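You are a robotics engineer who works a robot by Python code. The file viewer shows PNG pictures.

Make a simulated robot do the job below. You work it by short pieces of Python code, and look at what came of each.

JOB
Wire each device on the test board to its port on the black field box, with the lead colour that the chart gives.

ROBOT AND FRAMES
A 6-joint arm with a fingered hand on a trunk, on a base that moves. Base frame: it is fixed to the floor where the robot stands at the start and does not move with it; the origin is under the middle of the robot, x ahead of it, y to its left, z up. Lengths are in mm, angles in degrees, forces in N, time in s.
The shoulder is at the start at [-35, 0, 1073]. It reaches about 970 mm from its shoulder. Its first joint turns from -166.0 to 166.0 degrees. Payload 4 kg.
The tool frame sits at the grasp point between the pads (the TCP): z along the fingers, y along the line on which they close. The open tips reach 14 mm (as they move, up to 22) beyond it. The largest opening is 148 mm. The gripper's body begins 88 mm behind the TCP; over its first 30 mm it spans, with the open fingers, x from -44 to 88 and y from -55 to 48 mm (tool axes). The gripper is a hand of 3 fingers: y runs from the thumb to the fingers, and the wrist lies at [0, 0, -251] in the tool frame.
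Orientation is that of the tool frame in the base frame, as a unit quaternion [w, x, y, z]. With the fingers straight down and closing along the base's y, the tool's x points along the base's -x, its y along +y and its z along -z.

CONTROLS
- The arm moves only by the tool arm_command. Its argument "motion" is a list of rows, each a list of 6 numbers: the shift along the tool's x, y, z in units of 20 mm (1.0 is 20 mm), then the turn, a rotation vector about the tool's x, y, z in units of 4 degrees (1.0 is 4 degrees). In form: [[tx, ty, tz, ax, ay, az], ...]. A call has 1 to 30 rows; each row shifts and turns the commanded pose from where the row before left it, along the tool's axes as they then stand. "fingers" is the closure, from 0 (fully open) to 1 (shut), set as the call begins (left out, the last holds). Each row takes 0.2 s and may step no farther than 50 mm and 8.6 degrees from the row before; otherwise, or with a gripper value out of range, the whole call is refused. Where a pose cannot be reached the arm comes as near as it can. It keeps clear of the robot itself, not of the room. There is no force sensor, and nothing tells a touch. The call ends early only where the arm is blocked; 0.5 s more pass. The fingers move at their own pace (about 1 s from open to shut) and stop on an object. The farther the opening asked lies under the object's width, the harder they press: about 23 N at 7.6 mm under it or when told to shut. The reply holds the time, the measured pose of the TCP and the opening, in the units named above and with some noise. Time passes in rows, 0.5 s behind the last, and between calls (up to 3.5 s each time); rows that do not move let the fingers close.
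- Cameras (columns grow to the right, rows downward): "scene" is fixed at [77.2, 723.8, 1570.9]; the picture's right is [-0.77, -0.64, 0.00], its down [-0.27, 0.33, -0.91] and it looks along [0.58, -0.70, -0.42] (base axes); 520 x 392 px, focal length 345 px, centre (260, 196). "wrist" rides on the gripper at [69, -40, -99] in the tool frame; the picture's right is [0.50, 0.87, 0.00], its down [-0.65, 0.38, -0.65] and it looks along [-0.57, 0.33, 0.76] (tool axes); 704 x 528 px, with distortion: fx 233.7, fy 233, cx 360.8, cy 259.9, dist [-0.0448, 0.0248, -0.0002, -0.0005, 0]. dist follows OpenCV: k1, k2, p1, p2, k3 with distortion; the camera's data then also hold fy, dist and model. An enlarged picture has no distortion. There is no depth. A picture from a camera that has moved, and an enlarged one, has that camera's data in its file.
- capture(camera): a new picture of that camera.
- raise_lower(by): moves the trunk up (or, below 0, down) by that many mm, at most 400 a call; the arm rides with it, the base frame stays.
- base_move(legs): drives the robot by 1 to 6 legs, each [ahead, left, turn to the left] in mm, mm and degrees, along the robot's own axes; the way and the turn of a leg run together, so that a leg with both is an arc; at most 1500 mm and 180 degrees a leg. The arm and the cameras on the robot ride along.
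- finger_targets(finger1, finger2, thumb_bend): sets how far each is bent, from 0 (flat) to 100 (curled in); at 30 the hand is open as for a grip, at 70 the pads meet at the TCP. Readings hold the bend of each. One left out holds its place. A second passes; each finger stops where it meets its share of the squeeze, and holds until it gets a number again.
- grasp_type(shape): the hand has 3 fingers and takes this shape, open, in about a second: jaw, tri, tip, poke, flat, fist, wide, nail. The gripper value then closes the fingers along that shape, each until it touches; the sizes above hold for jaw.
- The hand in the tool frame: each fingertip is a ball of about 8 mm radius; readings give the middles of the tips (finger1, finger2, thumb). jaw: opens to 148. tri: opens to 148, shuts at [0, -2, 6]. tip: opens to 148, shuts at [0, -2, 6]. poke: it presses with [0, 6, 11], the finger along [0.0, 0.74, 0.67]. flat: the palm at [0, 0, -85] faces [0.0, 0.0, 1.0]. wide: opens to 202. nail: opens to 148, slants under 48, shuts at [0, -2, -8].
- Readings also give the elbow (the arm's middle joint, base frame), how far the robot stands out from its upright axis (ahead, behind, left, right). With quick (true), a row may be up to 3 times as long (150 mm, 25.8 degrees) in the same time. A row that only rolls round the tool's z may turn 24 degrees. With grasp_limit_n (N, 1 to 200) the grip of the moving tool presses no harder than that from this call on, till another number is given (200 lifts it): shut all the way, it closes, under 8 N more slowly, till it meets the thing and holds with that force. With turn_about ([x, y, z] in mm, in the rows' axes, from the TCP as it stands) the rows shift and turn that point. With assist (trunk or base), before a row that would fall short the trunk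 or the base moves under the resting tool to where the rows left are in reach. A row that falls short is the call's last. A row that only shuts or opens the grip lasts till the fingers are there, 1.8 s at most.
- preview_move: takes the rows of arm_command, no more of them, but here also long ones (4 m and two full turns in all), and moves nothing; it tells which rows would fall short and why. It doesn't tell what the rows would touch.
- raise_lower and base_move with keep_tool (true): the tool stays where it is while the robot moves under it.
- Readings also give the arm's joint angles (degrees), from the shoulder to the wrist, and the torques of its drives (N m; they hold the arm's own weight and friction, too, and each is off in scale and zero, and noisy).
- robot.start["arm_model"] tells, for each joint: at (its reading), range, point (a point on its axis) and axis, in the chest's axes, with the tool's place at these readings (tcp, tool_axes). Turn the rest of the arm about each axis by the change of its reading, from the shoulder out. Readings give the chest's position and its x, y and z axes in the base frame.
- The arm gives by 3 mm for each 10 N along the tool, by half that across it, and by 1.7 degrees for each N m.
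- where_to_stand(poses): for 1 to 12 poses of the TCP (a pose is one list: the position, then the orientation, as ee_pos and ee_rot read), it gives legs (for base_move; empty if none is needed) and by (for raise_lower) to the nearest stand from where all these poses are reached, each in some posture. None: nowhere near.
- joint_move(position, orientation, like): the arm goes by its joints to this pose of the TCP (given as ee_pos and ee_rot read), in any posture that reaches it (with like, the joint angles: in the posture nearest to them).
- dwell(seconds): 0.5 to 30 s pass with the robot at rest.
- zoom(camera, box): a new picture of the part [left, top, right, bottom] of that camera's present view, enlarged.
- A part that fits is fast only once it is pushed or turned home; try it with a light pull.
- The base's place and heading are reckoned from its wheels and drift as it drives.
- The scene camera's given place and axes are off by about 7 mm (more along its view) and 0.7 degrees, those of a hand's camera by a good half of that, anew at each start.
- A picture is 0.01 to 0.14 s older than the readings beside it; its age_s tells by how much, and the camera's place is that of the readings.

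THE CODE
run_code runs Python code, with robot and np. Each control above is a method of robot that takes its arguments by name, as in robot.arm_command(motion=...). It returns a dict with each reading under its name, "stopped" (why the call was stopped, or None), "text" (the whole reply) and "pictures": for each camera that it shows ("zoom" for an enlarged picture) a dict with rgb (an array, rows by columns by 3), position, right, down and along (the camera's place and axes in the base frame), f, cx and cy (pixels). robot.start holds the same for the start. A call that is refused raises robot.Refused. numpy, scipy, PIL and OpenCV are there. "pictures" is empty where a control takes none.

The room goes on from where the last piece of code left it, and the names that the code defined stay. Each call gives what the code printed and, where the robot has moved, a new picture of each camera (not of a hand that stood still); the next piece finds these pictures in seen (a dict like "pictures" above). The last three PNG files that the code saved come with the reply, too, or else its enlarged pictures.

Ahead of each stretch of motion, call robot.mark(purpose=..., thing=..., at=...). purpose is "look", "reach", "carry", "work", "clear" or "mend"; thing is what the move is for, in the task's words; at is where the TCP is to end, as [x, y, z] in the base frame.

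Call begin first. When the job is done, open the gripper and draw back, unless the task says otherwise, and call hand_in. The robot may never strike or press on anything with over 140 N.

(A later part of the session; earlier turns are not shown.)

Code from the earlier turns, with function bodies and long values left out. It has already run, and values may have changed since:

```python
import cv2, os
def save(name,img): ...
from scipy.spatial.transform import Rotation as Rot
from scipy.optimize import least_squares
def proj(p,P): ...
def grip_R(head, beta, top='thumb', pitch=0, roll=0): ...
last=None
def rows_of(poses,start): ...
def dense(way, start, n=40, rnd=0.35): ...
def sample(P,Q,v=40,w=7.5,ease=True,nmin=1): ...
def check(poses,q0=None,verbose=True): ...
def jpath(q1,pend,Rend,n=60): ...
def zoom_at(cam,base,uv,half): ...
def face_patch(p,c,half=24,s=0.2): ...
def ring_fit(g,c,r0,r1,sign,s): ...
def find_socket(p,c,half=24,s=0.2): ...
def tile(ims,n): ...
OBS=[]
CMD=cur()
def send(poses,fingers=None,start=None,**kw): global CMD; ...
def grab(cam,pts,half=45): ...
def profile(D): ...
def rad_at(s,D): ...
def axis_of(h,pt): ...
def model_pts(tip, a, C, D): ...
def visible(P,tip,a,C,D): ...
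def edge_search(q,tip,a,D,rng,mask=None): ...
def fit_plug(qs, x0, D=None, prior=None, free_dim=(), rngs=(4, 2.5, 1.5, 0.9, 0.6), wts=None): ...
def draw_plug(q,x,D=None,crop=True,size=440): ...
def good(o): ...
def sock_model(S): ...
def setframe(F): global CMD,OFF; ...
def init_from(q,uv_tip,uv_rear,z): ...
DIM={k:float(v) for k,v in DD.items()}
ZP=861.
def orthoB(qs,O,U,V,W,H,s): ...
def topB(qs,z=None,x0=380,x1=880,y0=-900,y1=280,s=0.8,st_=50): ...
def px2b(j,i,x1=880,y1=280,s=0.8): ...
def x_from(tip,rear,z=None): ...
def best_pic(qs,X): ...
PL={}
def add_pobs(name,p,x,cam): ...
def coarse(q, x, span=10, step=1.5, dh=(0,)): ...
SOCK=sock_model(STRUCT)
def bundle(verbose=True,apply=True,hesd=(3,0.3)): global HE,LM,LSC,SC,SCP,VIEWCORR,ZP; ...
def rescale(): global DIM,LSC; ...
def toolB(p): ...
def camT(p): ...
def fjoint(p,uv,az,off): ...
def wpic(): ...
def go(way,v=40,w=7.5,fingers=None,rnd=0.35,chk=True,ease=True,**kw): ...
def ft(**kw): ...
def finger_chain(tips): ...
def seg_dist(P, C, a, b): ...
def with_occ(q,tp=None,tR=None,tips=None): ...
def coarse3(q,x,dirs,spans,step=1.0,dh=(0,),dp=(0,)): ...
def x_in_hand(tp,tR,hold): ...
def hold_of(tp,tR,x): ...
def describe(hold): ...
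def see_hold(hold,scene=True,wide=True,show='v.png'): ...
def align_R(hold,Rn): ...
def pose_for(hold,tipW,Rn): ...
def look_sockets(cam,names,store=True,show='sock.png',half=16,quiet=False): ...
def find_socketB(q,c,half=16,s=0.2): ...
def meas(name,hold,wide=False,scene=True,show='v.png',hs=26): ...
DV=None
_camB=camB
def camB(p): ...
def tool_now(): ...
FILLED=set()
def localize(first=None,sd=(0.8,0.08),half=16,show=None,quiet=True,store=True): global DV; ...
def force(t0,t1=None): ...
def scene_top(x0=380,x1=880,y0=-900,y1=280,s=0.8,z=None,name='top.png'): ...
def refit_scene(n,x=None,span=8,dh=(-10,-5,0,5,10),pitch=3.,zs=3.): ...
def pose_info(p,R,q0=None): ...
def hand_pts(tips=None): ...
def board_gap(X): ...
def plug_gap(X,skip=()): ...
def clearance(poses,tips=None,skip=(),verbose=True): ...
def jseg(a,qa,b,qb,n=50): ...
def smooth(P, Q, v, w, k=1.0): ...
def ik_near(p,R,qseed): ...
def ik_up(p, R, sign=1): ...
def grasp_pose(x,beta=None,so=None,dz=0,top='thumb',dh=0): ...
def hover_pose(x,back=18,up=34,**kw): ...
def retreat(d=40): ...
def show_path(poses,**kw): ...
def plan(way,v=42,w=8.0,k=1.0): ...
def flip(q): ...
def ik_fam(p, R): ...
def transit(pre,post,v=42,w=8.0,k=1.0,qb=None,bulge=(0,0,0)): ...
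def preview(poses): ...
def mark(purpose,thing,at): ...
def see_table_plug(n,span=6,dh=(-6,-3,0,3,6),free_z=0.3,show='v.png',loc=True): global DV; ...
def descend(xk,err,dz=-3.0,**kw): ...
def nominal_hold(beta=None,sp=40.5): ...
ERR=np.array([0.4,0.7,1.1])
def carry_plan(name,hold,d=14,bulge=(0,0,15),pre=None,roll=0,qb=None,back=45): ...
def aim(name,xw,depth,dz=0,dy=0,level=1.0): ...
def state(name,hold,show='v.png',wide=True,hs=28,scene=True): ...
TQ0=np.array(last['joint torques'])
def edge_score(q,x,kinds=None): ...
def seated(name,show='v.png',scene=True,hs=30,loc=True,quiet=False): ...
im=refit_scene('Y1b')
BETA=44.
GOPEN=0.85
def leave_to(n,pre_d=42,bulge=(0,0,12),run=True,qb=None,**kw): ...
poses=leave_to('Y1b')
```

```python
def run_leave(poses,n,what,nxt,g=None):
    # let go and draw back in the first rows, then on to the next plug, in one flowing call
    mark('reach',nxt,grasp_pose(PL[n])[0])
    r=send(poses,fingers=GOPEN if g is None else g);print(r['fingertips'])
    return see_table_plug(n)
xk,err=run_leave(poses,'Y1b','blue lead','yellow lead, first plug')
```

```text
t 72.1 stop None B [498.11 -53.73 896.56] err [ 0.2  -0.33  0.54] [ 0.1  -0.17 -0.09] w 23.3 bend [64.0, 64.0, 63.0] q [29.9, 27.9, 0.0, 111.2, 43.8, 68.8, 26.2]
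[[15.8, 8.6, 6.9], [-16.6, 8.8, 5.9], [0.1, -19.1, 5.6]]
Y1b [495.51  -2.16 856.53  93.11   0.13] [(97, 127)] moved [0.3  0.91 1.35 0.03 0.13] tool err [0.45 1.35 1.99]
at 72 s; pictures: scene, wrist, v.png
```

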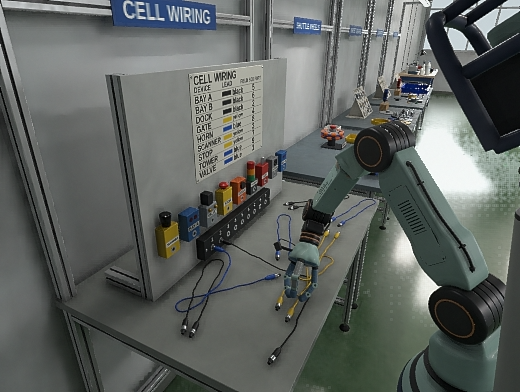

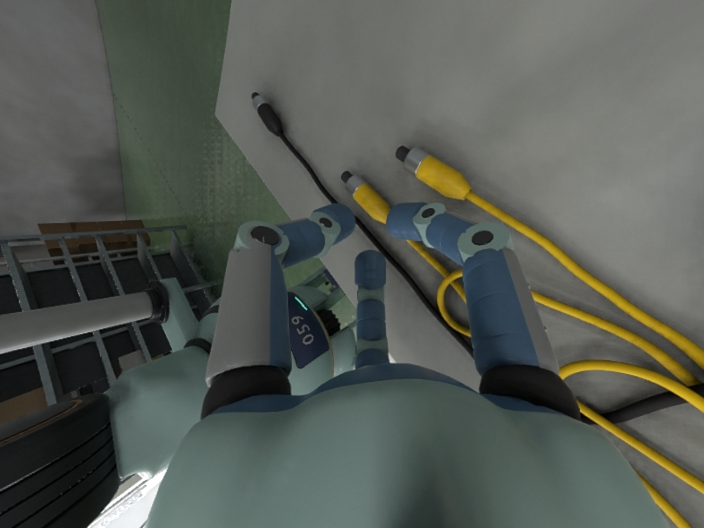

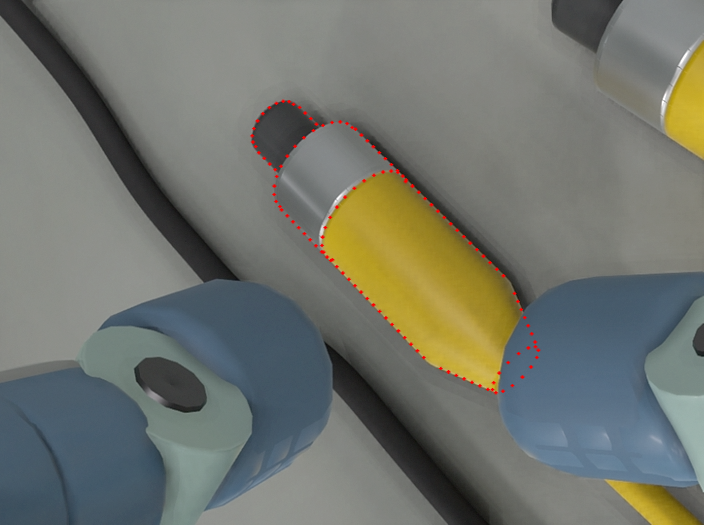

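```python
r=descend(xk,err,dz=-2.5)
r=ft(finger1=80,finger2=80)
def nominal_hold(beta=None,sp=51.5):
    b=np.radians(BETA+2 if beta is None else beta);a=np.array([0,-np.cos(b),np.sin(b)]);t=np.array(last['fingertips'])
    return (t[0]+t[1])/2+(sp-20)*a,a
hold,xw=see_hold(nominal_hold(),show='v0.png')
tp,tR=tool_now();print([(tp+tR@np.array(t)).round(1) for t in r['fingertips']],'tool err',tp-CMD[0])
```

```text
t 73.4 stop None B [497.12 -35.49 864.46] err [ 0.41 -1.59  1.65] [-0.06 -0.02 -0.2 ] w 23.4 bend [65.0, 65.0, 63.0] q [27.5, 30.8, 0.0, 113.1, 46.5, 64.4, 23.8]
tips [[16.8, 8.3, 5.1], [-17.1, 8.0, 6.4], [0.1, -19.1, 5.6]] [array([513.3, -35.7, 856.5]), array([479.4, -36.4, 855.8])] tool err [-0.26 -0.32  3.17] [-0.57, -16.28, -0.57, -2.99, 0.13, 0.28, 0.03]
t 74.5 bend [70.0, 70.0, 63.0] w 10.4 tips [[9.6, 4.4, 2.6], [-10.2, 3.6, 3.2], [-0.4, -19.0, 4.9]] None
plug [495.96   0.1  857.44  92.57  -0.23] [(65, 127)]
hold c [  1.29 -17.8   27.64] beta 44.3 yaw 0.4 pinch at s=52.9 off axis [-1.37 -1.72 -1.75]
[array([506. , -32.8, 860. ]), array([486.1, -32.8, 860.1]), array([495. , -14.9, 874.6])] tool err [-0.41  1.96  2.08]
at 75 s; pictures: scene, wrist, v0.png
```

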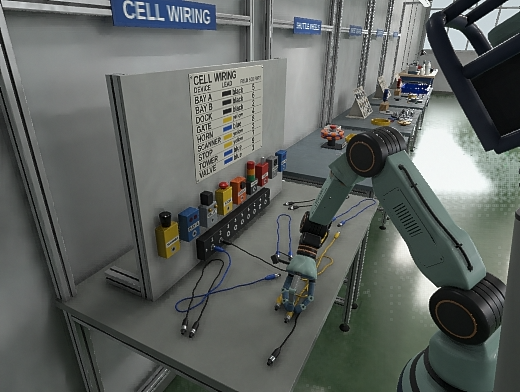

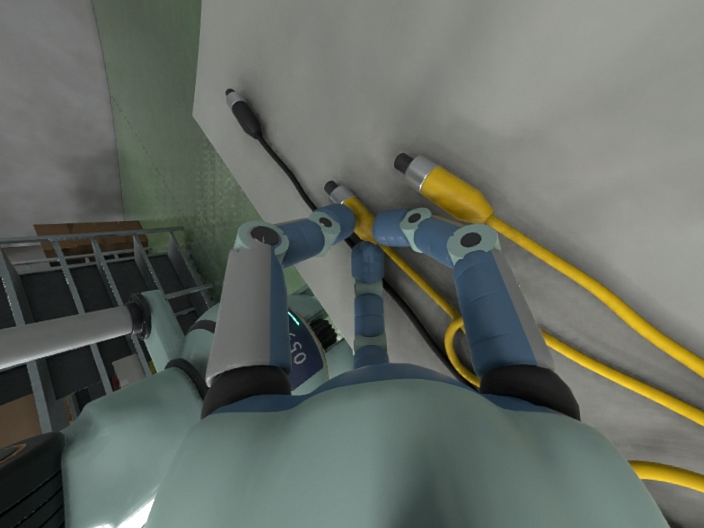

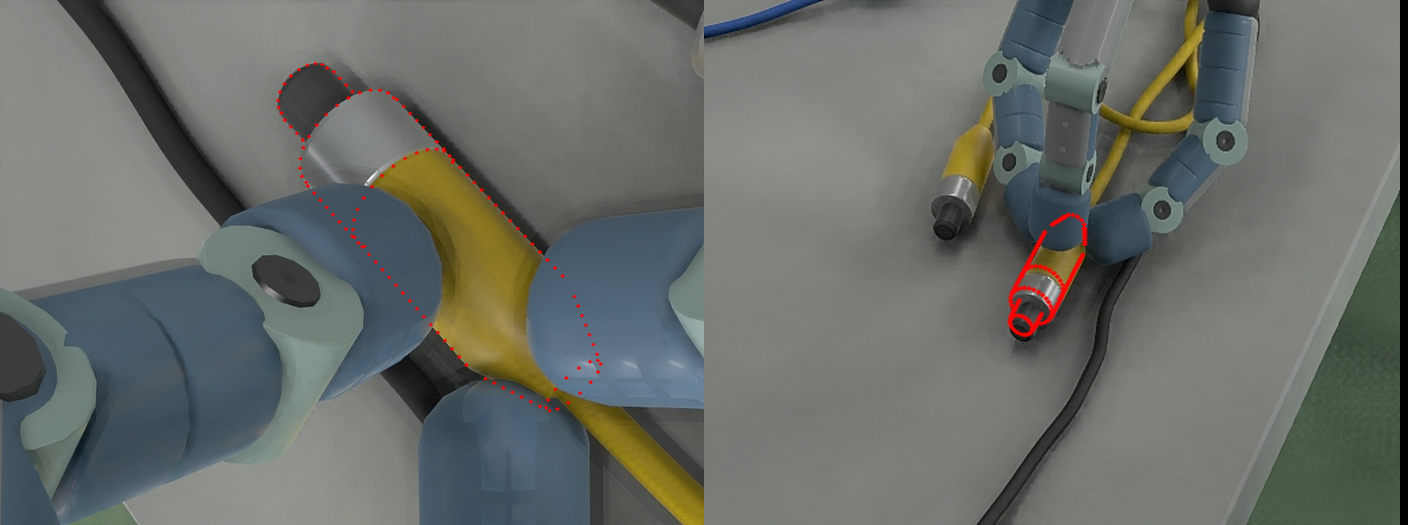

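```python
TQ0=np.array(last['joint torques'])
r=send([(CMD[0]+[0,0,-z_],CMD[1]) for z_ in(3,5.5)])
print(r['fingertips'],r['bend'],force(TQ0))
hold,xw=see_hold(hold,show='v0.png')
tp,tR=tool_now();print([(tp+tR@np.array(t)).round(1) for t in r['fingertips']],'tool err',tp-CMD[0])
mark('carry','yellow lead, first plug, to port 3',SOCK['3']-[55,0,-10])
r=send(plan([(CMD[0]+[2,-4,34],CMD[1])],v=14))
print(r['fingertips'],r['bend'])
hold,xw=see_hold(hold)
```

```text
t 75.2 stop None B [497.59 -34.78 859.56] err [ 0.88 -0.87  2.25] [-0.03 -0.18 -0.12] w 9.1 bend [71.0, 71.0, 63.0] q [27.5, 31.5, 0.0, 113.0, 46.9, 64.0, 23.1]
[[8.3, 0.9, 4.0], [-9.2, 2.6, 1.8], [0.0, -19.8, 6.2]] [71.0, 71.0, 63.0] [-0.56  0.85 -6.12]
plug [496.51  -0.19 859.5   92.36   6.  ] [(62, 127)]
hold c [  1.25 -22.44  23.86] beta 38.2 yaw 0.6 pinch at s=52.0 off axis [-1.38 -0.95 -1.18]
[array([505.1, -30.4, 857.5]), array([487.8, -34. , 857.9]), array([496. , -14.5, 870.3])] tool err [0.2  0.94 3.65]
t 79.0 stop None B [498.55 -37.34 891.86] err [-0.16  0.56  0.55] [-0.06 -0.07 -0.1 ] w 9.0 bend [72.0, 71.0, 63.0] q [28.1, 27.7, 0.0, 112.8, 45.2, 66.9, 26.1]
[[5.8, 3.0, 1.6], [-7.0, 4.2, 2.6], [0.0, -19.8, 6.2]] [72.0, 71.0, 63.0]
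plug [507.54 -17.76 893.   100.27 -15.55] [(51, 123)]
hold c [ 11.14 -13.42  11.09] beta 59.7 yaw -7.1 pinch at s=34.8 off axis [-13.57   9.64   3.66]
at 79 s; pictures: scene, wrist, v0.png, v.png
```

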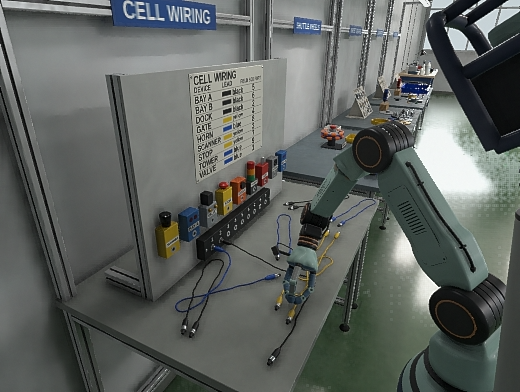

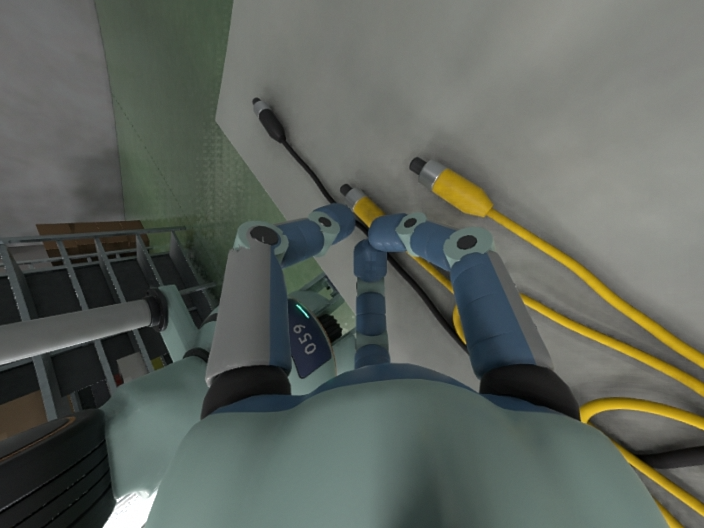

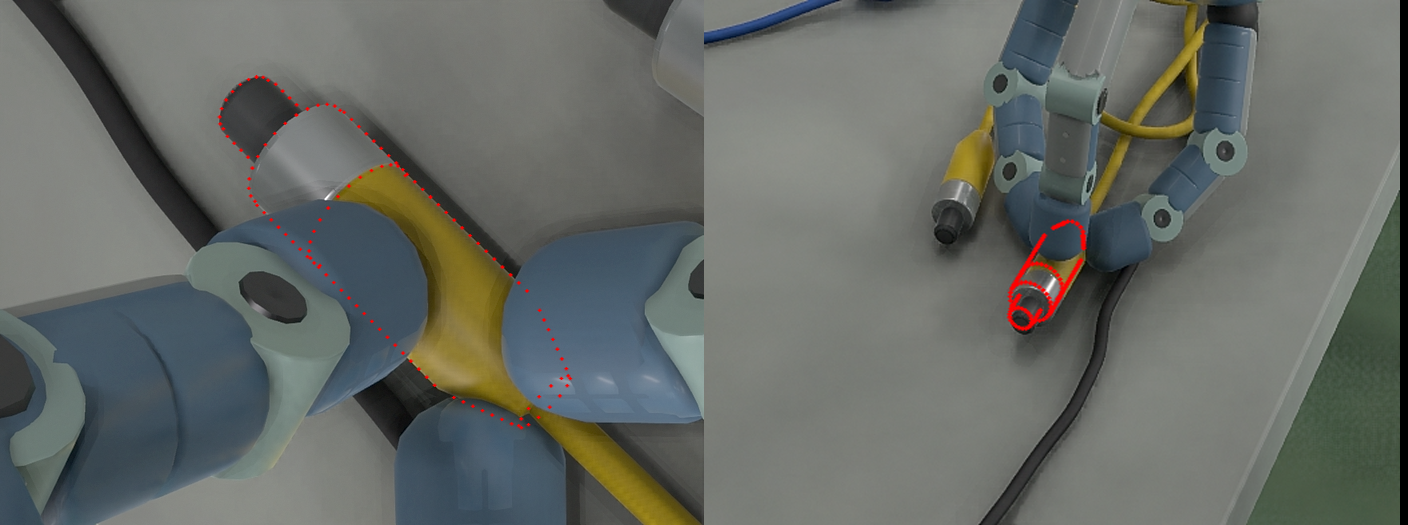

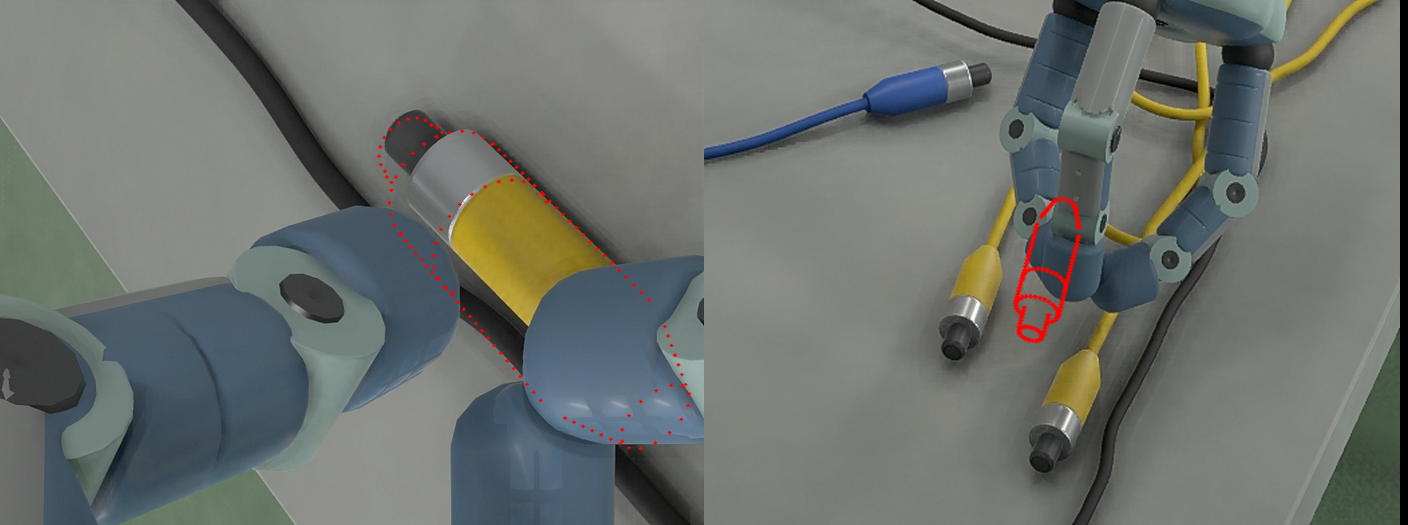

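```python
SO=42.;GOPEN=0.79;OPEN=np.array([0,11.3,6.])
mark('mend','yellow lead, first plug',grasp_pose(PL['Y1b'])[0])
hv=hover_pose(PL['Y1b'],back=16,up=26)
r=send(plan([(hv[0]-ERR,hv[1])],v=8),fingers=GOPEN)
xk,err=see_table_plug('Y1b',span=8,show='v0.png')
def nominal_hold(beta=None,sp=40):
    b=np.radians(BETA-1 if beta is None else beta);a=np.array([0,-np.cos(b),np.sin(b)]);t=np.array(last['fingertips'])
    return (t[0]+t[1])/2+(sp-20)*a,a
r=descend(xk,err,dz=-3.5)
r=ft(finger1=78,finger2=78,thumb_bend=66)
hold,xw=see_hold(nominal_hold())
```

```text
t 79.7 stop None B [497.58 -38.05 890.56] err [ 0.95 -0.28 -1.68] [ 0.09 -0.28 -0.13] w 31.4 bend [62.0, 62.0, 61.0] q [28.2, 27.5, 0.0, 113.1, 45.1, 67.0, 26.0]
Y1b [491.39   2.59 856.12  94.8   -0.08] [(108, 127)] moved [-3.82  5.67  0.95  1.72 -0.09] tool err [0.31 1.07 0.51]
t 81.1 stop None B [493.06 -17.7  866.06] err [ 0.48 -1.26  1.75] [0.19 0.2  0.08] w 32.9 bend [62.0, 64.0, 61.0] q [25.5, 29.8, 0.0, 114.4, 46.5, 63.8, 23.7]
tips [[20.0, 11.6, 6.3], [-18.7, 9.1, 3.9], [-0.3, -24.4, 6.5]] [array([512.6, -20. , 854.9]), array([474.1, -23.1, 858.4])] tool err [-0.19 -1.28  3.2 ] [-1.19, -15.51, -0.58, -2.68, 0.45, 0.16, 0.02]
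t 82.4 bend [68.0, 70.0, 67.0] w 9.4 tips [[12.7, 5.8, 2.4], [-11.5, 2.5, 2.5], [-0.7, -15.5, 6.8]] None
plug [491.26   5.27 856.46  92.08  -2.19] [(69, 127)]
hold c [ 1.64 -8.01 19.82] beta 46.5 yaw 2.8 pinch at s=41.0 off axis [-0.02 -2.29 -2.17]
at 83 s; pictures: scene, wrist, v0.png, v.png
```

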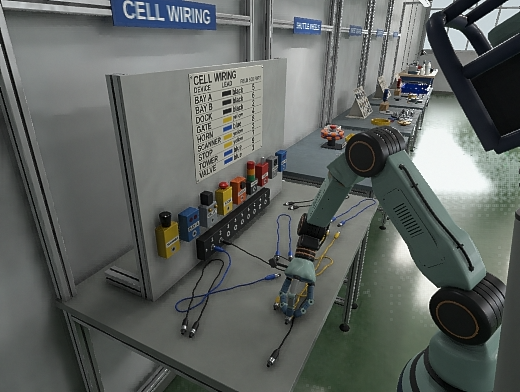

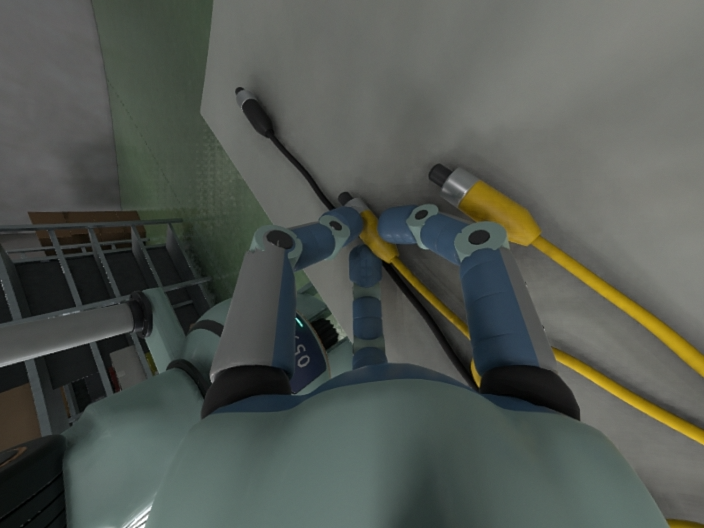

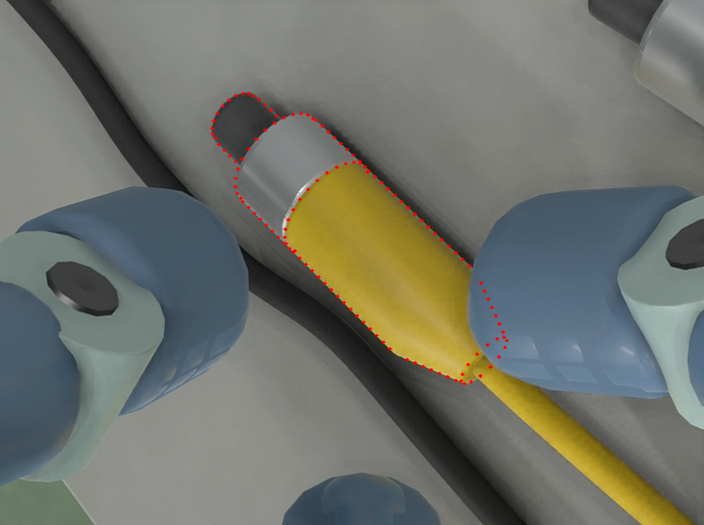

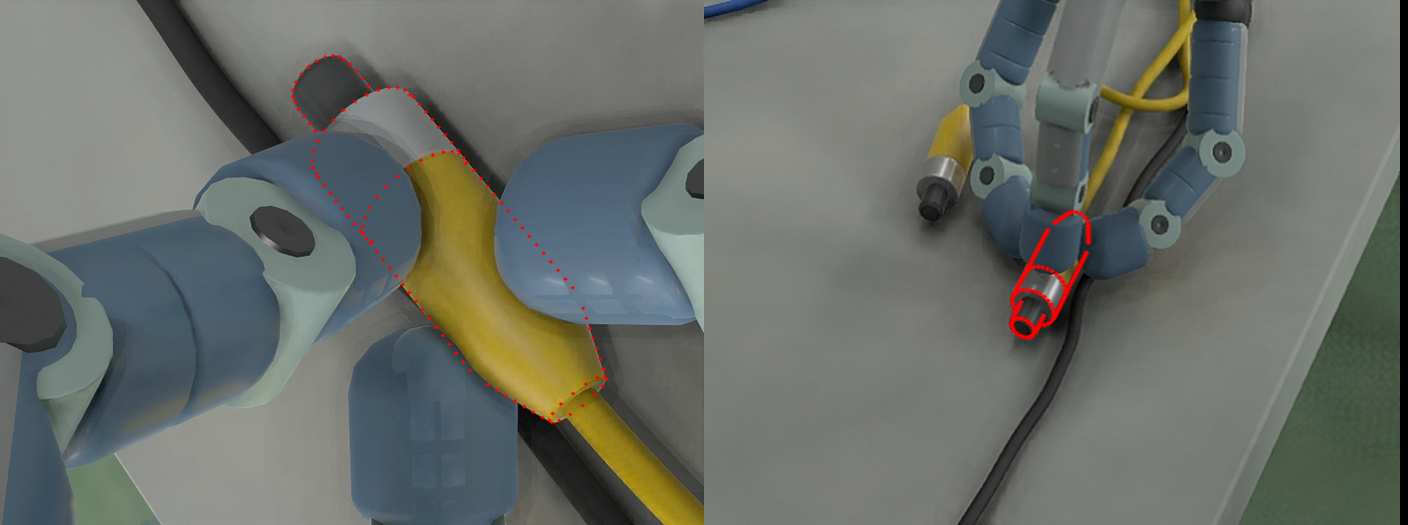

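```python
mark('carry','yellow lead, first plug, to port 3',SOCK['3']-[55,0,-10])
r=send(plan([(CMD[0]+[3,-3,30],CMD[1])],v=10))
print(r['fingertips'],r['bend'])
hold,xw=see_hold(hold)
```

```text
t 84.0 stop None B [496.05 -18.56 895.16] err [0.46 0.87 0.85] [ 0.28 -0.07  0.09] w 9.4 bend [68.0, 70.0, 67.0] q [25.8, 26.4, 0.0, 114.0, 45.3, 66.5, 26.4]
[[13.1, 5.9, 2.7], [-11.5, 2.5, 2.5], [-0.7, -15.5, 6.8]] [68.0, 70.0, 67.0]
plug [495.62   3.01 887.4   91.56  -2.04] [(63, 127)]
hold c [ 1.18 -7.93 20.52] beta 46.2 yaw 3.2 pinch at s=41.3 off axis [ 0.82 -2.61 -2.57]
at 85 s; pictures: scene, wrist, v.png
```

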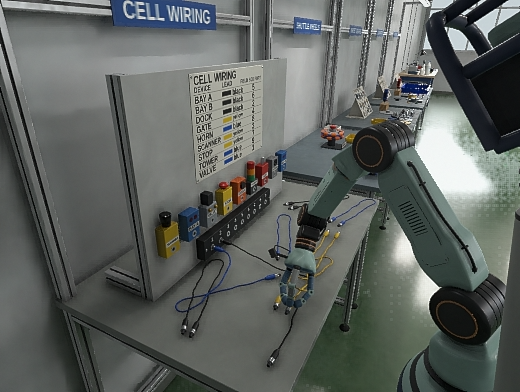

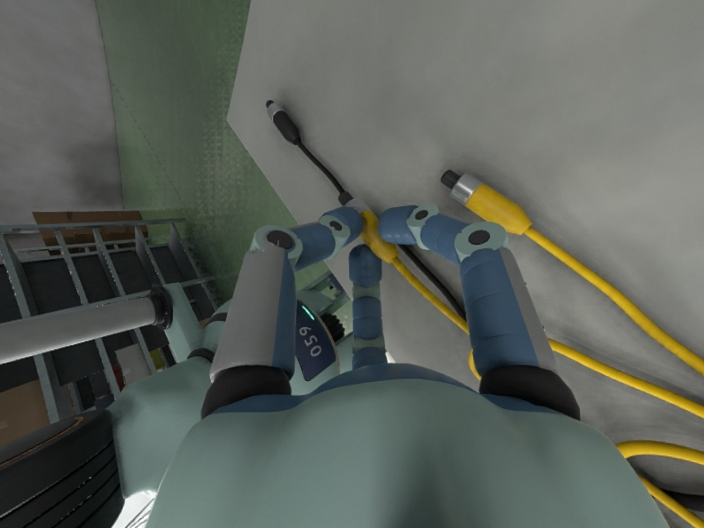

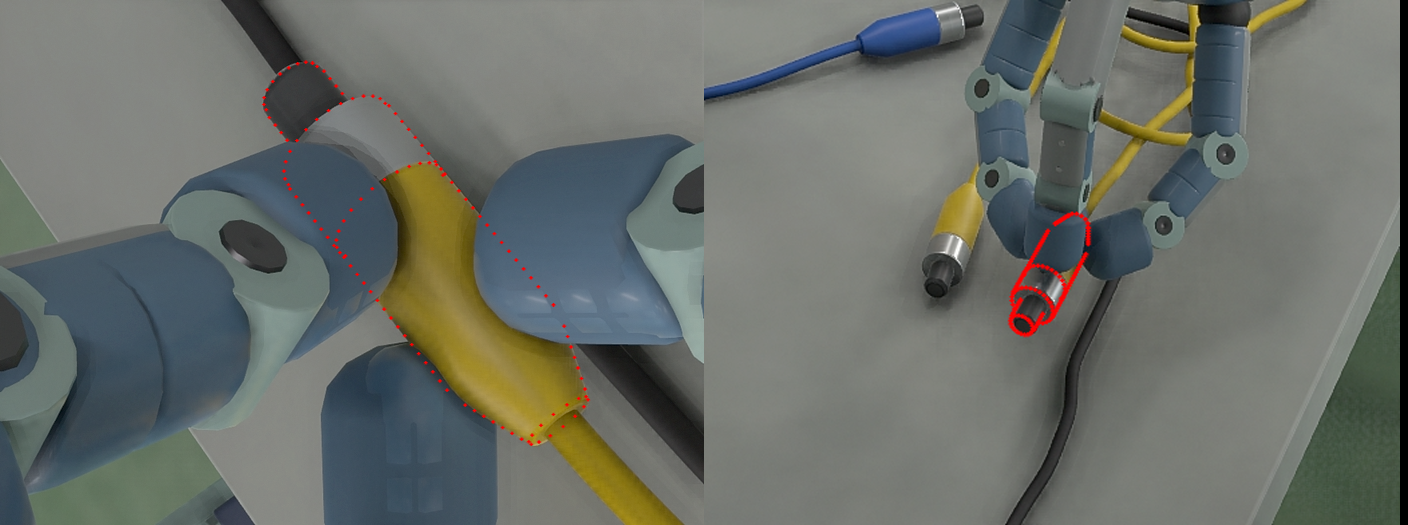

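```python
poses=carry_plan('3',hold,bulge=(0,0,28))
show_path(poses)
r=send(poses)
print(r['fingertips'])
localize('3');hold,xa,xb=meas('3',hold,wide=True)
print(tool_now()[0]-CMD[0])
```

```text
ik ok True n 14 end [27. 38.  0. 89. 86. 25. 75.] min [26. 21.  0. 89. 45. 25. 26.] max [ 32.  38.   0. 115.  91.  66.  75.] maxstep 6.7
clearance {'board': (27.2, 'tip', 13), 'table': (33.2, 'tip', 0), 'plugs': (19.3, 'j3', 13)}
[[ 504.  -27.  898.   27.   26.  114.   47.   65.   28.]
 [ 540.  -60.  914.   30.   22.  115.   54.   59.   34.]
 [ 579.  -95.  927.   31.   21.  115.   62.   53.   40.]
 [ 621. -133.  934.   32.   21.  113.   70.   46.   47.]
 [ 664. -172.  934.   32.   24.  109.   78.   39.   53.]
 [ 708. -212.  926.   31.   28.  104.   87.   32.   60.]
 [ 768. -242.  912.   28.   35.   93.   90.   25.   71.]]
t 88.7 stop None B [ 785.1  -240.42  908.96] err [-1.17  1.54  0.57] [ 0.25 -0.06 -0.12] w 9.7 bend [68.0, 70.0, 68.0] q [27.2, 37.6, 0.0, 88.9, 86.6, 24.6, 75.4]
[[11.8, 7.4, 3.6], [-11.6, 0.9, 1.9], [-0.1, -14.2, 6.8]]
localize ['3', 'SCANNER', 'BAY A', 'VALVE', '4', 'STOP'] [ 0.23  0.34 -0.16  0.05  0.   -0.06] rms 2.05
wrist: tip [-15.12  -3.76  -0.9 ] ang [-8.15 -0.51] [(70, 129)]
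both: tip [-15.29  -3.85  -0.71] ang [-7.89 -0.93] [(69, 129), (52, 129)]
hold c [ 3.13 -7.19 21.  ] beta 46.9 yaw 11.2 pinch at s=41.3 off axis [ 1.09 -2.93 -3.04]
[-0.48  1.76  1.19]
at 90 s; pictures: scene, wrist, v.png
```

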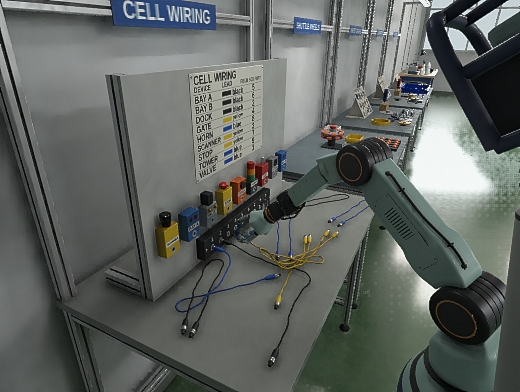

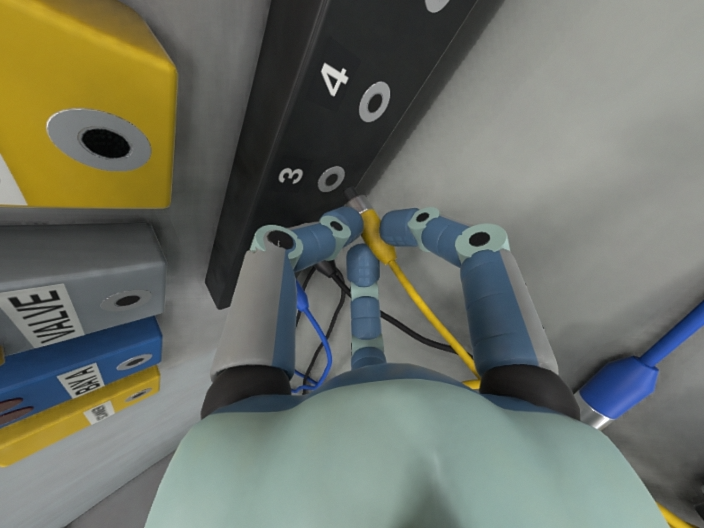

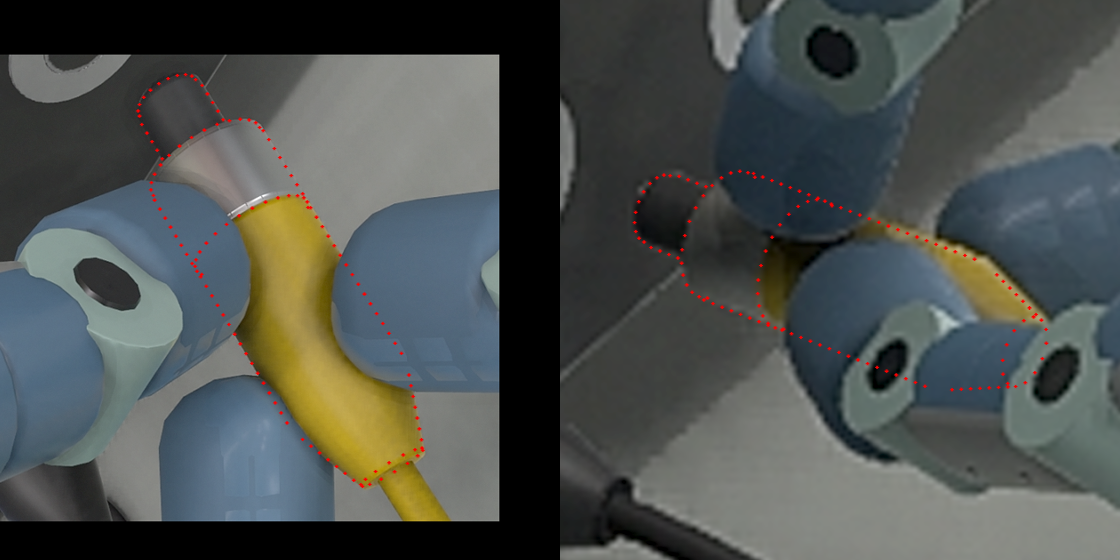

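```python
def localize(first=None,sd=(0.8,0.08),half=16,show=None,quiet=True,store=True):
    global DV
    DV=None
    names=[n for n in SOCK if n not in FILLED]
    if first: names=[first]+[n for n in names if n!=first]
    ob=look_sockets('wrist',names,show=show,quiet=quiet,half=half,store=False);ob=[o for o in ob.values() if good(o)]
    p=wpic();q=_camB(p);Rc=np.stack([q['right'],q['down'],q['along']],1)
    if not ob: print('no sockets');return None
    while True:
        X=np.array([SOCK[o['name']] for o in ob]);xi=np.array([o['xi'] for o in ob])
        def res(d):
            c=(X-q['position']-d[:3])@(Rot.from_rotvec(np.radians(d[3:])).as_matrix()@Rc)
            res.e=((c[:,:2]/c[:,2:]-xi)*c[:,2:]/(0.04+np.linalg.norm(c,axis=1)[:,None]*0.00025)).ravel()
            return np.r_[res.e,d[:3]/sd[0],d[3:]/sd[1]]
        f=least_squares(res,np.zeros(6),loss='soft_l1',f_scale=1.5);res(f.x)
        e=np.linalg.norm(res.e.reshape(-1,2),axis=1)
        if e.max()>2.5 and len(ob)>2: print('drop',ob[e.argmax()]['name'],e.max().round(1));ob.pop(e.argmax())
        else: break
    print('localize',[o['name'] for o in ob],f.x,'rms %.2f'%res.e.std())
    if store: OBS.extend(o for o in ob if not any(k['cam']=='wrist' and k['name']==o['name'] and k['t']==o['t'] for k in OBS))
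    DV=(np.array(p['position']),f.x);return f.x
OBS[:]=[o for o in OBS if not(o['cam']=='wrist' and o['t']==last['t'])]
localize('3',show='sock.png');hold,xa,xb=meas('3',hold,show=None)
SQ,_=scene_top(y0=-600,y1=200,s=0.55)
```

```text
localize ['3', 'SCANNER', 'BAY A', 'VALVE', '4', 'STOP'] [ 0.33  0.33 -0.26  0.06 -0.05 -0.02] rms 0.22
wrist: tip [-15.22  -4.01  -0.58] ang [-8.36 -0.34] [(65, 129)]
both: tip [-15.23  -3.9   -0.65] ang [-7.94 -0.85] [(68, 129), (50, 129)]
hold c [ 3.35 -7.24 20.62] beta 46.7 yaw 11.4 pinch at s=41.0 off axis [ 0.92 -2.75 -2.85]
at 90 s; pictures: sock.png, top.png
```

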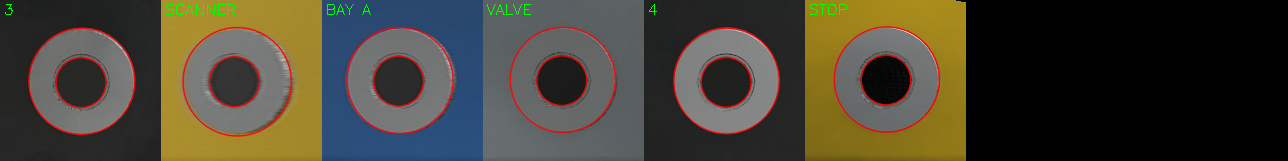

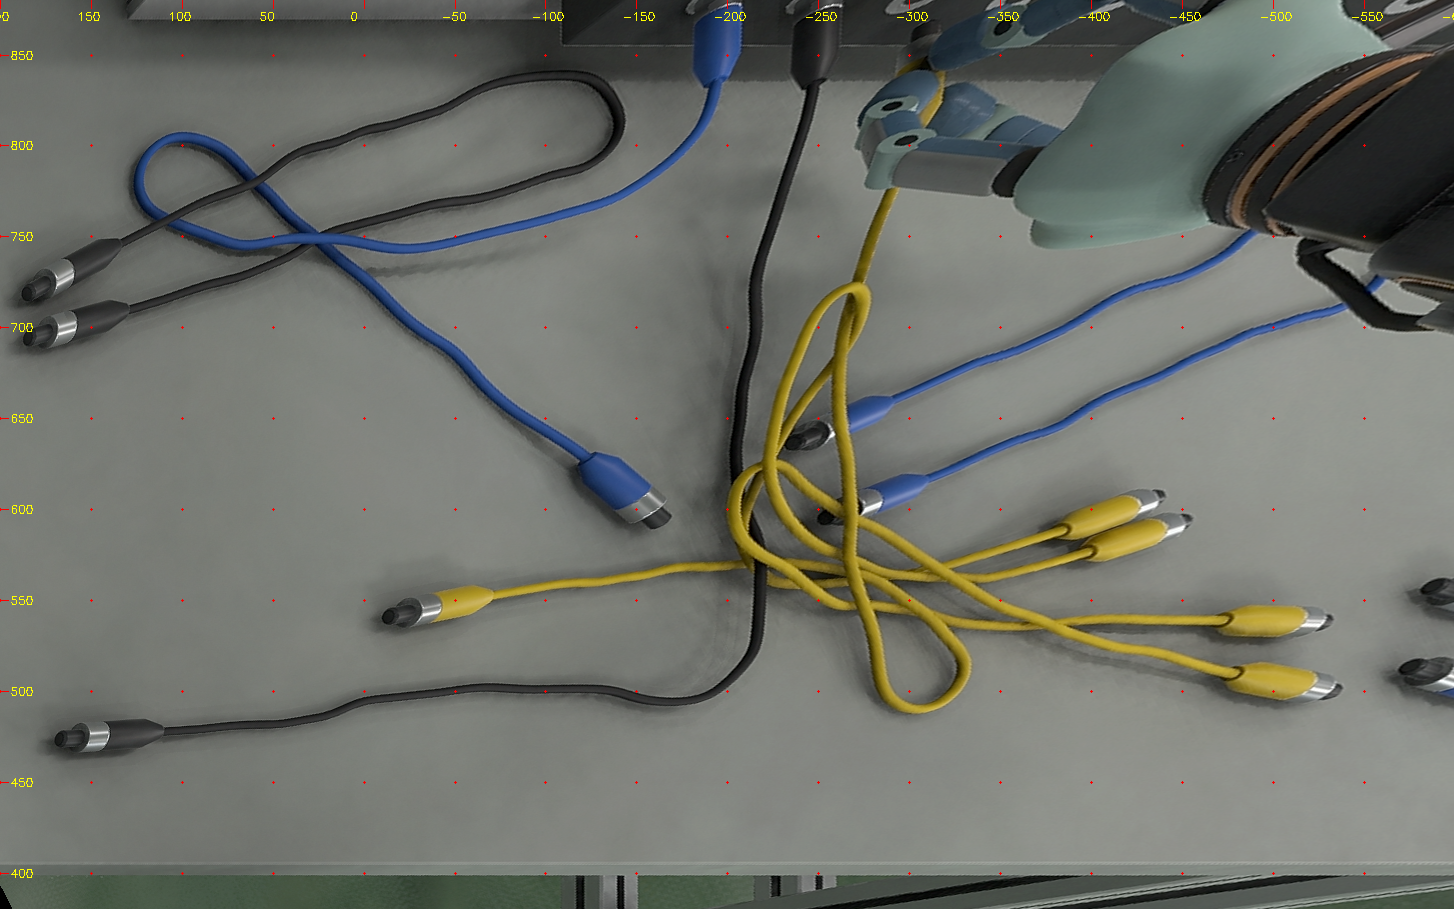

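```python
def stage1(name,xw,what,depth=7.0):
    global TQ0
    TQ0=np.array(last['joint torques'])
    p3,R3=aim(name,xw,-3.5)
    mark('work',what,p3+[8,0,0])
    n=int(np.ceil((depth+3.5)/2.7))
    poses=plan([(p3-[2,0,0],R3),(p3,R3)],v=5,w=3,k=0.5)+[(p3+[d,0,0],R3) for d in np.linspace(0,depth+3.5,n+1)[1:]]
    ok,Qs=check(poses,verbose=False);assert ok and np.abs(np.diff(Qs,axis=0)).max()<25,Qs
    send(poses)
    return seated(name)
d,xw,hold=stage1('3',(xa+xb)/2,'yellow lead, first plug, into port 3')
```

```text
t 92.2 stop None B [ 806.58 -242.4   910.36] err [-1.77  1.24  1.77] [-0.05  0.18  0.13] w 10.4 bend [68.0, 70.0, 68.0] q [28.4, 42.1, 0.0, 79.8, 75.8, 32.2, 80.2]
localize ['SCANNER', 'BAY A', 'VALVE', '4', 'STOP'] [ 0.52 -0.48  0.5   0.17 -0.01 -0.01] rms 0.30
SEATED depth 4.6 (scan 4.5) off [-0.03 -0.08] ang [-0.37 -0.91] [(53, 129), (44, 131)] force [ 4.79 -0.77  1.25] tool err [-1.81  1.73  2.06]
hold c [ 3.08 -6.08 20.17] beta 47.6 yaw 11.8 pinch at s=40.8 off axis [ 0.28 -2.53 -2.38]
tips [[10.6, 8.3, 3.7], [-12.4, 1.9, 1.8], [-0.1, -14.2, 6.8]] [68.0, 70.0, 68.0]
at 93 s; pictures: scene, wrist, v.png
```

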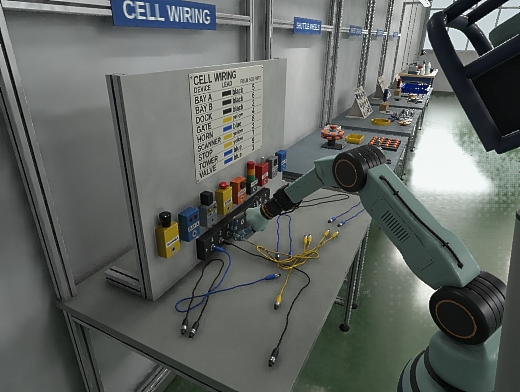

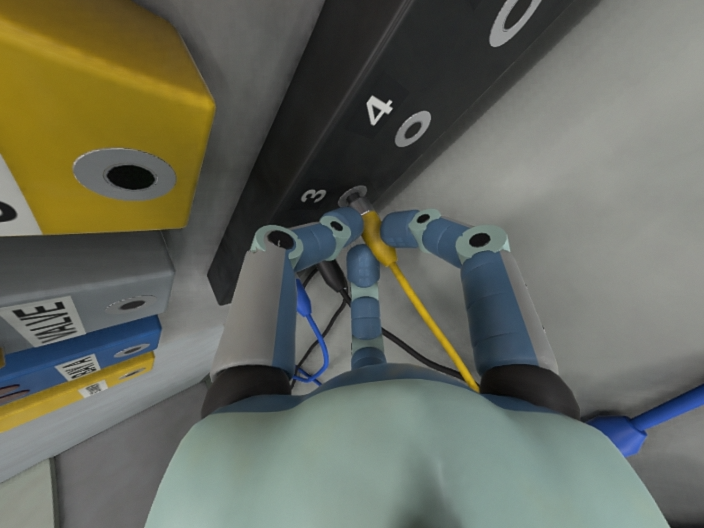

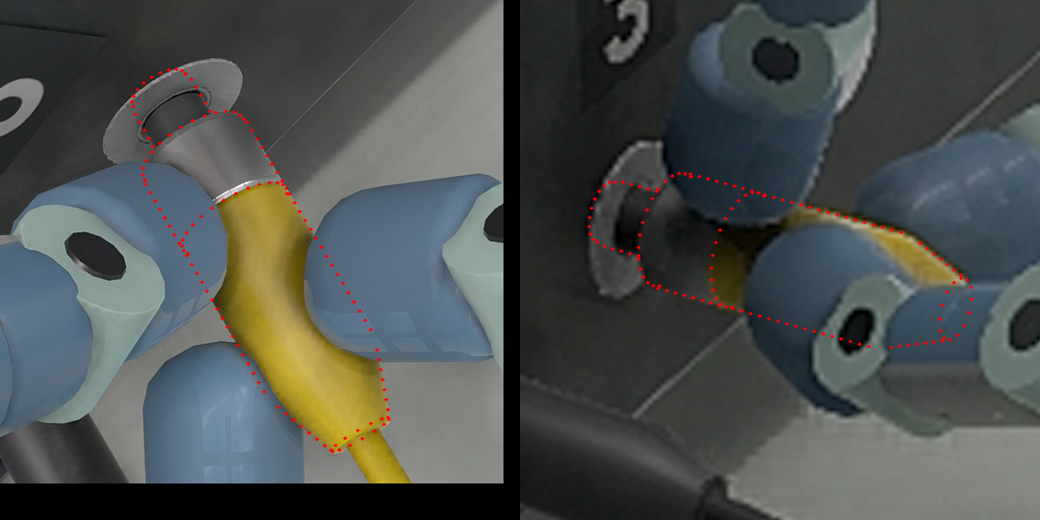

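```python
CT=np.array([-0.06,-15.89,26.25])
def regrip(name,d,beta=49,roll=0):
    global TQ0
    Rn=grip_R(0,beta,roll=roll);err=ERR.copy()
    pt=SOCK[name]+[d-20,0,0]-Rn@CT-err
    poses=[(CMD[0]+[-2,0,0],CMD[1])];s0_=poses[0]
    P,Q=dense([(s0_[0]+[-5,0,0],s0_[1]),(pt,Rn)],s0_,rnd=0);P,Q=smooth(P,Q,6,4,0.5);poses+=sample(P,Q,v=6,w=4,ease=False)
    ok,Qs=check(poses,verbose=False);assert ok and np.abs(np.diff(Qs,axis=0)).max()<25,Qs
    send(poses,fingers=0.80)
    TQ0=np.array(last['joint torques'])
    return seated(name,show='v0.png')
ERR=np.array([0.3,1.2,1.4])
d,xw,hold=regrip('3',d)
```

```text
t 94.1 stop None B [ 794.88 -241.56  905.16] err [-0.2   1.    0.33] [ 0.01  0.02 -0.14] w 28.2 bend [62.0, 62.0, 63.0] q [26.0, 38.4, 0.0, 89.6, 99.6, 22.3, 65.4]
localize ['SCANNER', 'BAY A', 'VALVE', '4', 'STOP'] [ 0.1   0.12  0.2  -0.01 -0.06  0.22] rms 0.22
SEATED depth 4.5 (scan 4.0) off [-0.05  0.14] ang [-0.48  2.86] [(76, 127), (84, 131)] force [0. 0. 0.] tool err [0.69 1.88 1.35]
hold c [  0.51 -14.88  26.42] beta 46.3 yaw 0.5 pinch at s=53.2 off axis [-0.12  3.55  3.4 ]
tips [[19.2, 12.4, 5.6], [-19.0, 10.9, 6.0], [-0.1, -22.3, 5.4]] [62.0, 62.0, 63.0]
at 94 s; pictures: scene, wrist, v0.png
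```

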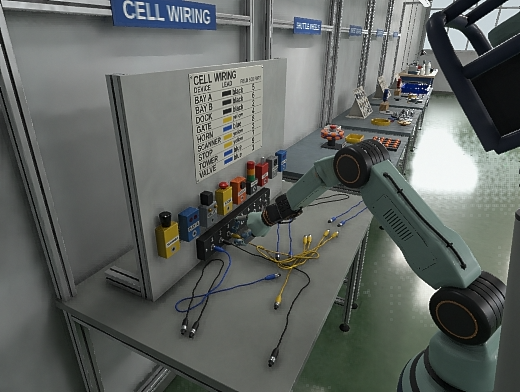

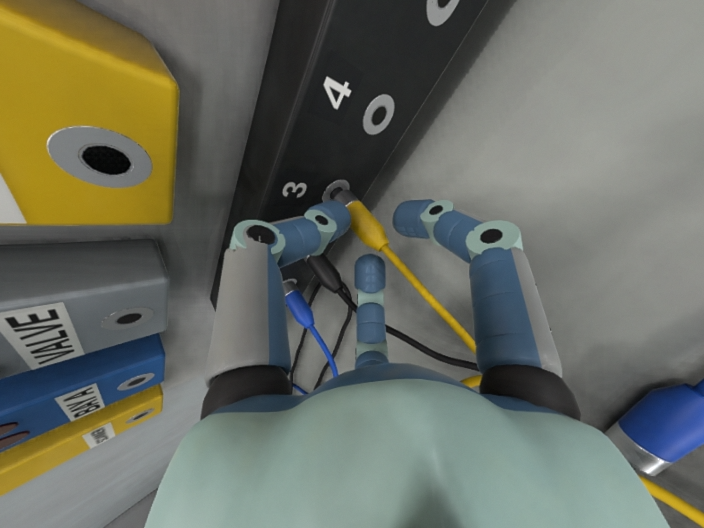

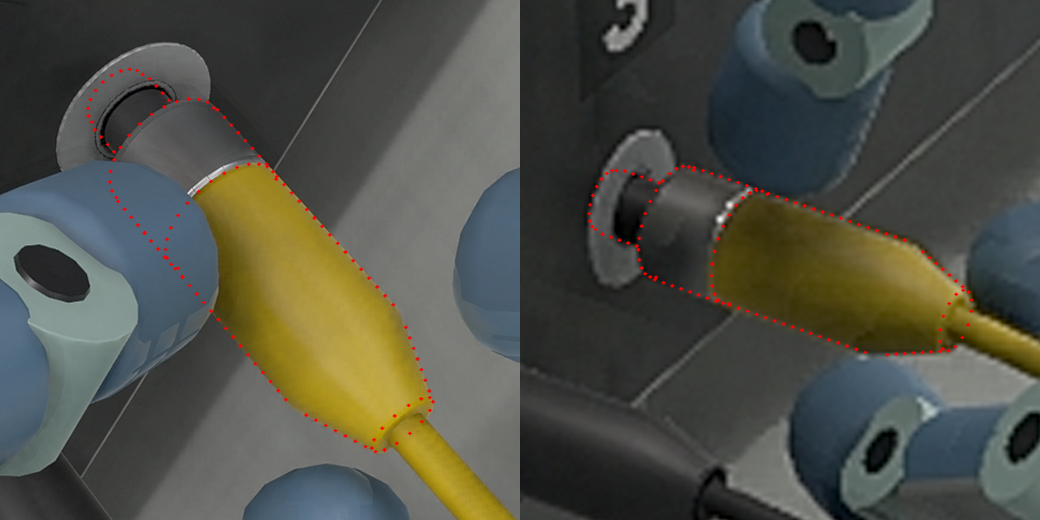

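```python
r=ft(finger1=80,finger2=80,thumb_bend=66)
d,xw,hold=seated('3',show='v0.png')
t=np.array(last['fingertips']);print('sep',t[0,0]-t[1,0])
```

```text
t 95.2 bend [70.0, 70.0, 66.0] w 8.8 tips [[11.7, 3.8, 1.6], [-10.8, 4.1, 2.3], [-0.2, -16.0, 6.2]] None
localize ['SCANNER', 'BAY A', 'VALVE', '4', 'STOP'] [-0.12 -0.57 -1.27  0.06 -0.03 -0.02] rms 0.35
SEATED depth 4.5 (scan 4.5) off [-0.01 -0.08] ang [-0.12 -1.43] [(46, 125), (55, 131)] force [ 1.58 -0.37 -1.71] tool err [0.84 1.8  1.73]
hold c [  0.45 -15.46  25.75] beta 50.6 yaw -0.0 pinch at s=50.7 off axis [-0.01 -0.09 -0.07]
tips [[11.7, 3.8, 1.6], [-10.8, 4.1, 2.3], [-0.2, -16.0, 6.2]] [70.0, 70.0, 66.0]
sep 22.5
at 97 s; pictures: scene, wrist, v0.png
```

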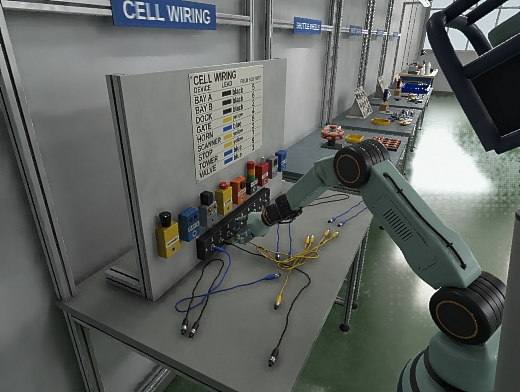

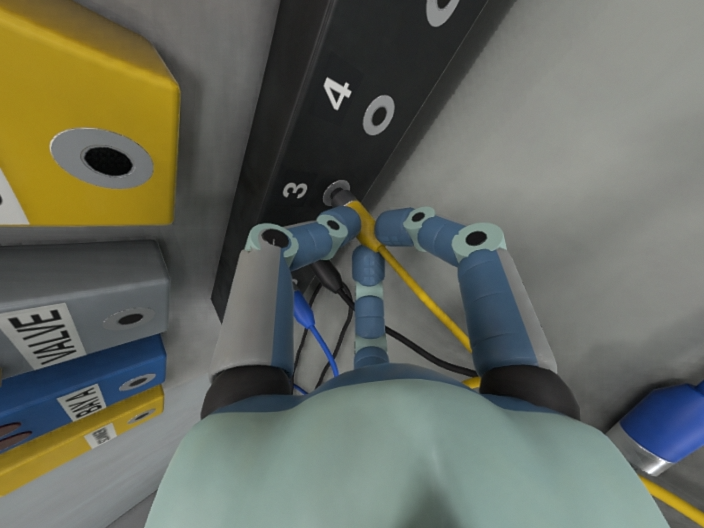

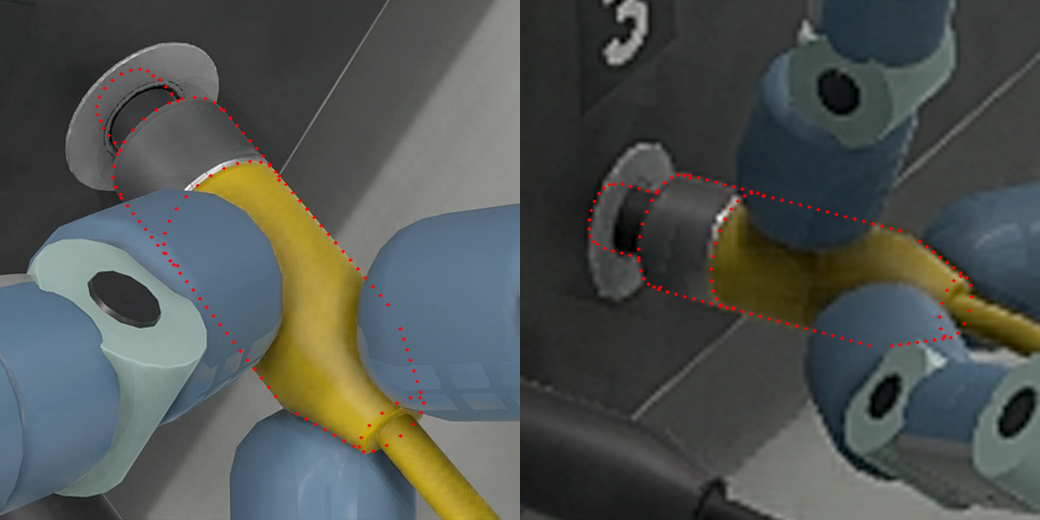

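```python
def push_home(name,d,extra=7.2):
    L=10.1-d+extra;n=int(np.ceil(L/2.7))
    send([(CMD[0]+[x,0,0],CMD[1]) for x in np.linspace(0,L,n+1)[1:]])
    return seated(name,show='v0.png')
def pull_test(name,L=None):
    if L is None: L=max(4.,min(10.,(ERR[0]-(tool_now()[0]-CMD[0])[0])+3.6))
    send([(CMD[0]+[-x,0,0],CMD[1]) for x in np.linspace(0,L,4)[1:]])
    return seated(name,show='v.png')
d,xw,hold=push_home('3',d)
if d>9.3: d,xw,hold=pull_test('3')
```

```text
t 99.4 stop None B [ 803.32 -241.38  906.36] err [-4.55  1.18  1.53] [ 0.06  0.2  -0.22] w 11.4 bend [70.0, 70.0, 65.0] q [25.6, 39.4, 0.0, 87.4, 96.4, 21.7, 69.0]
localize ['SCANNER', 'BAY A', 'VALVE', '4', 'STOP'] [ 0.69 -0.79  0.15  0.2  -0.01 -0.01] rms 0.55
SEATED depth 10.5 (scan 11.0) off [0.16 0.1 ] ang [1.05 0.63] [(28, 127), (35, 131)] force [12.49 -1.52 -0.55] tool err [-4.47  1.01  0.68]
hold c [ -0.12 -15.    24.2 ] beta 48.2 yaw -1.2 pinch at s=50.3 off axis [-0.02  0.82  0.74]
tips [[11.0, 5.7, 2.8], [-10.0, 6.3, 1.9], [0.5, -17.8, 6.1]] [70.0, 70.0, 65.0]
t 100.7 stop None B [ 801.49 -241.79  905.16] err [1.99 0.77 0.33] [-0.08 -0.18  0.01] w 7.5 bend [69.0, 69.0, 66.0] q [25.8, 38.9, 0.0, 88.5, 98.5, 22.1, 66.7]
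localize ['SCANNER', 'BAY A', 'VALVE', '4', 'STOP'] [ 0.4   1.25 -0.32  0.07 -0.03  0.01] rms 0.19
SEATED depth 10.6 (scan 11.0) off [0.03 0.13] ang [0.18 0.81] [(29, 127), (34, 131)] force [-2.93 -0.02 -0.4 ] tool err [2.43 1.76 1.87]
hold c [  0.47 -14.94  26.26] beta 48.4 yaw -0.3 pinch at s=51.0 off axis [-0.09 -0.73 -0.65]
tips [[11.3, 5.0, 1.3], [-10.2, 4.9, 3.5], [-0.9, -13.6, 5.0]] [69.0, 69.0, 66.0]
at 101 s; pictures: scene, wrist, v0.png, v.png
```

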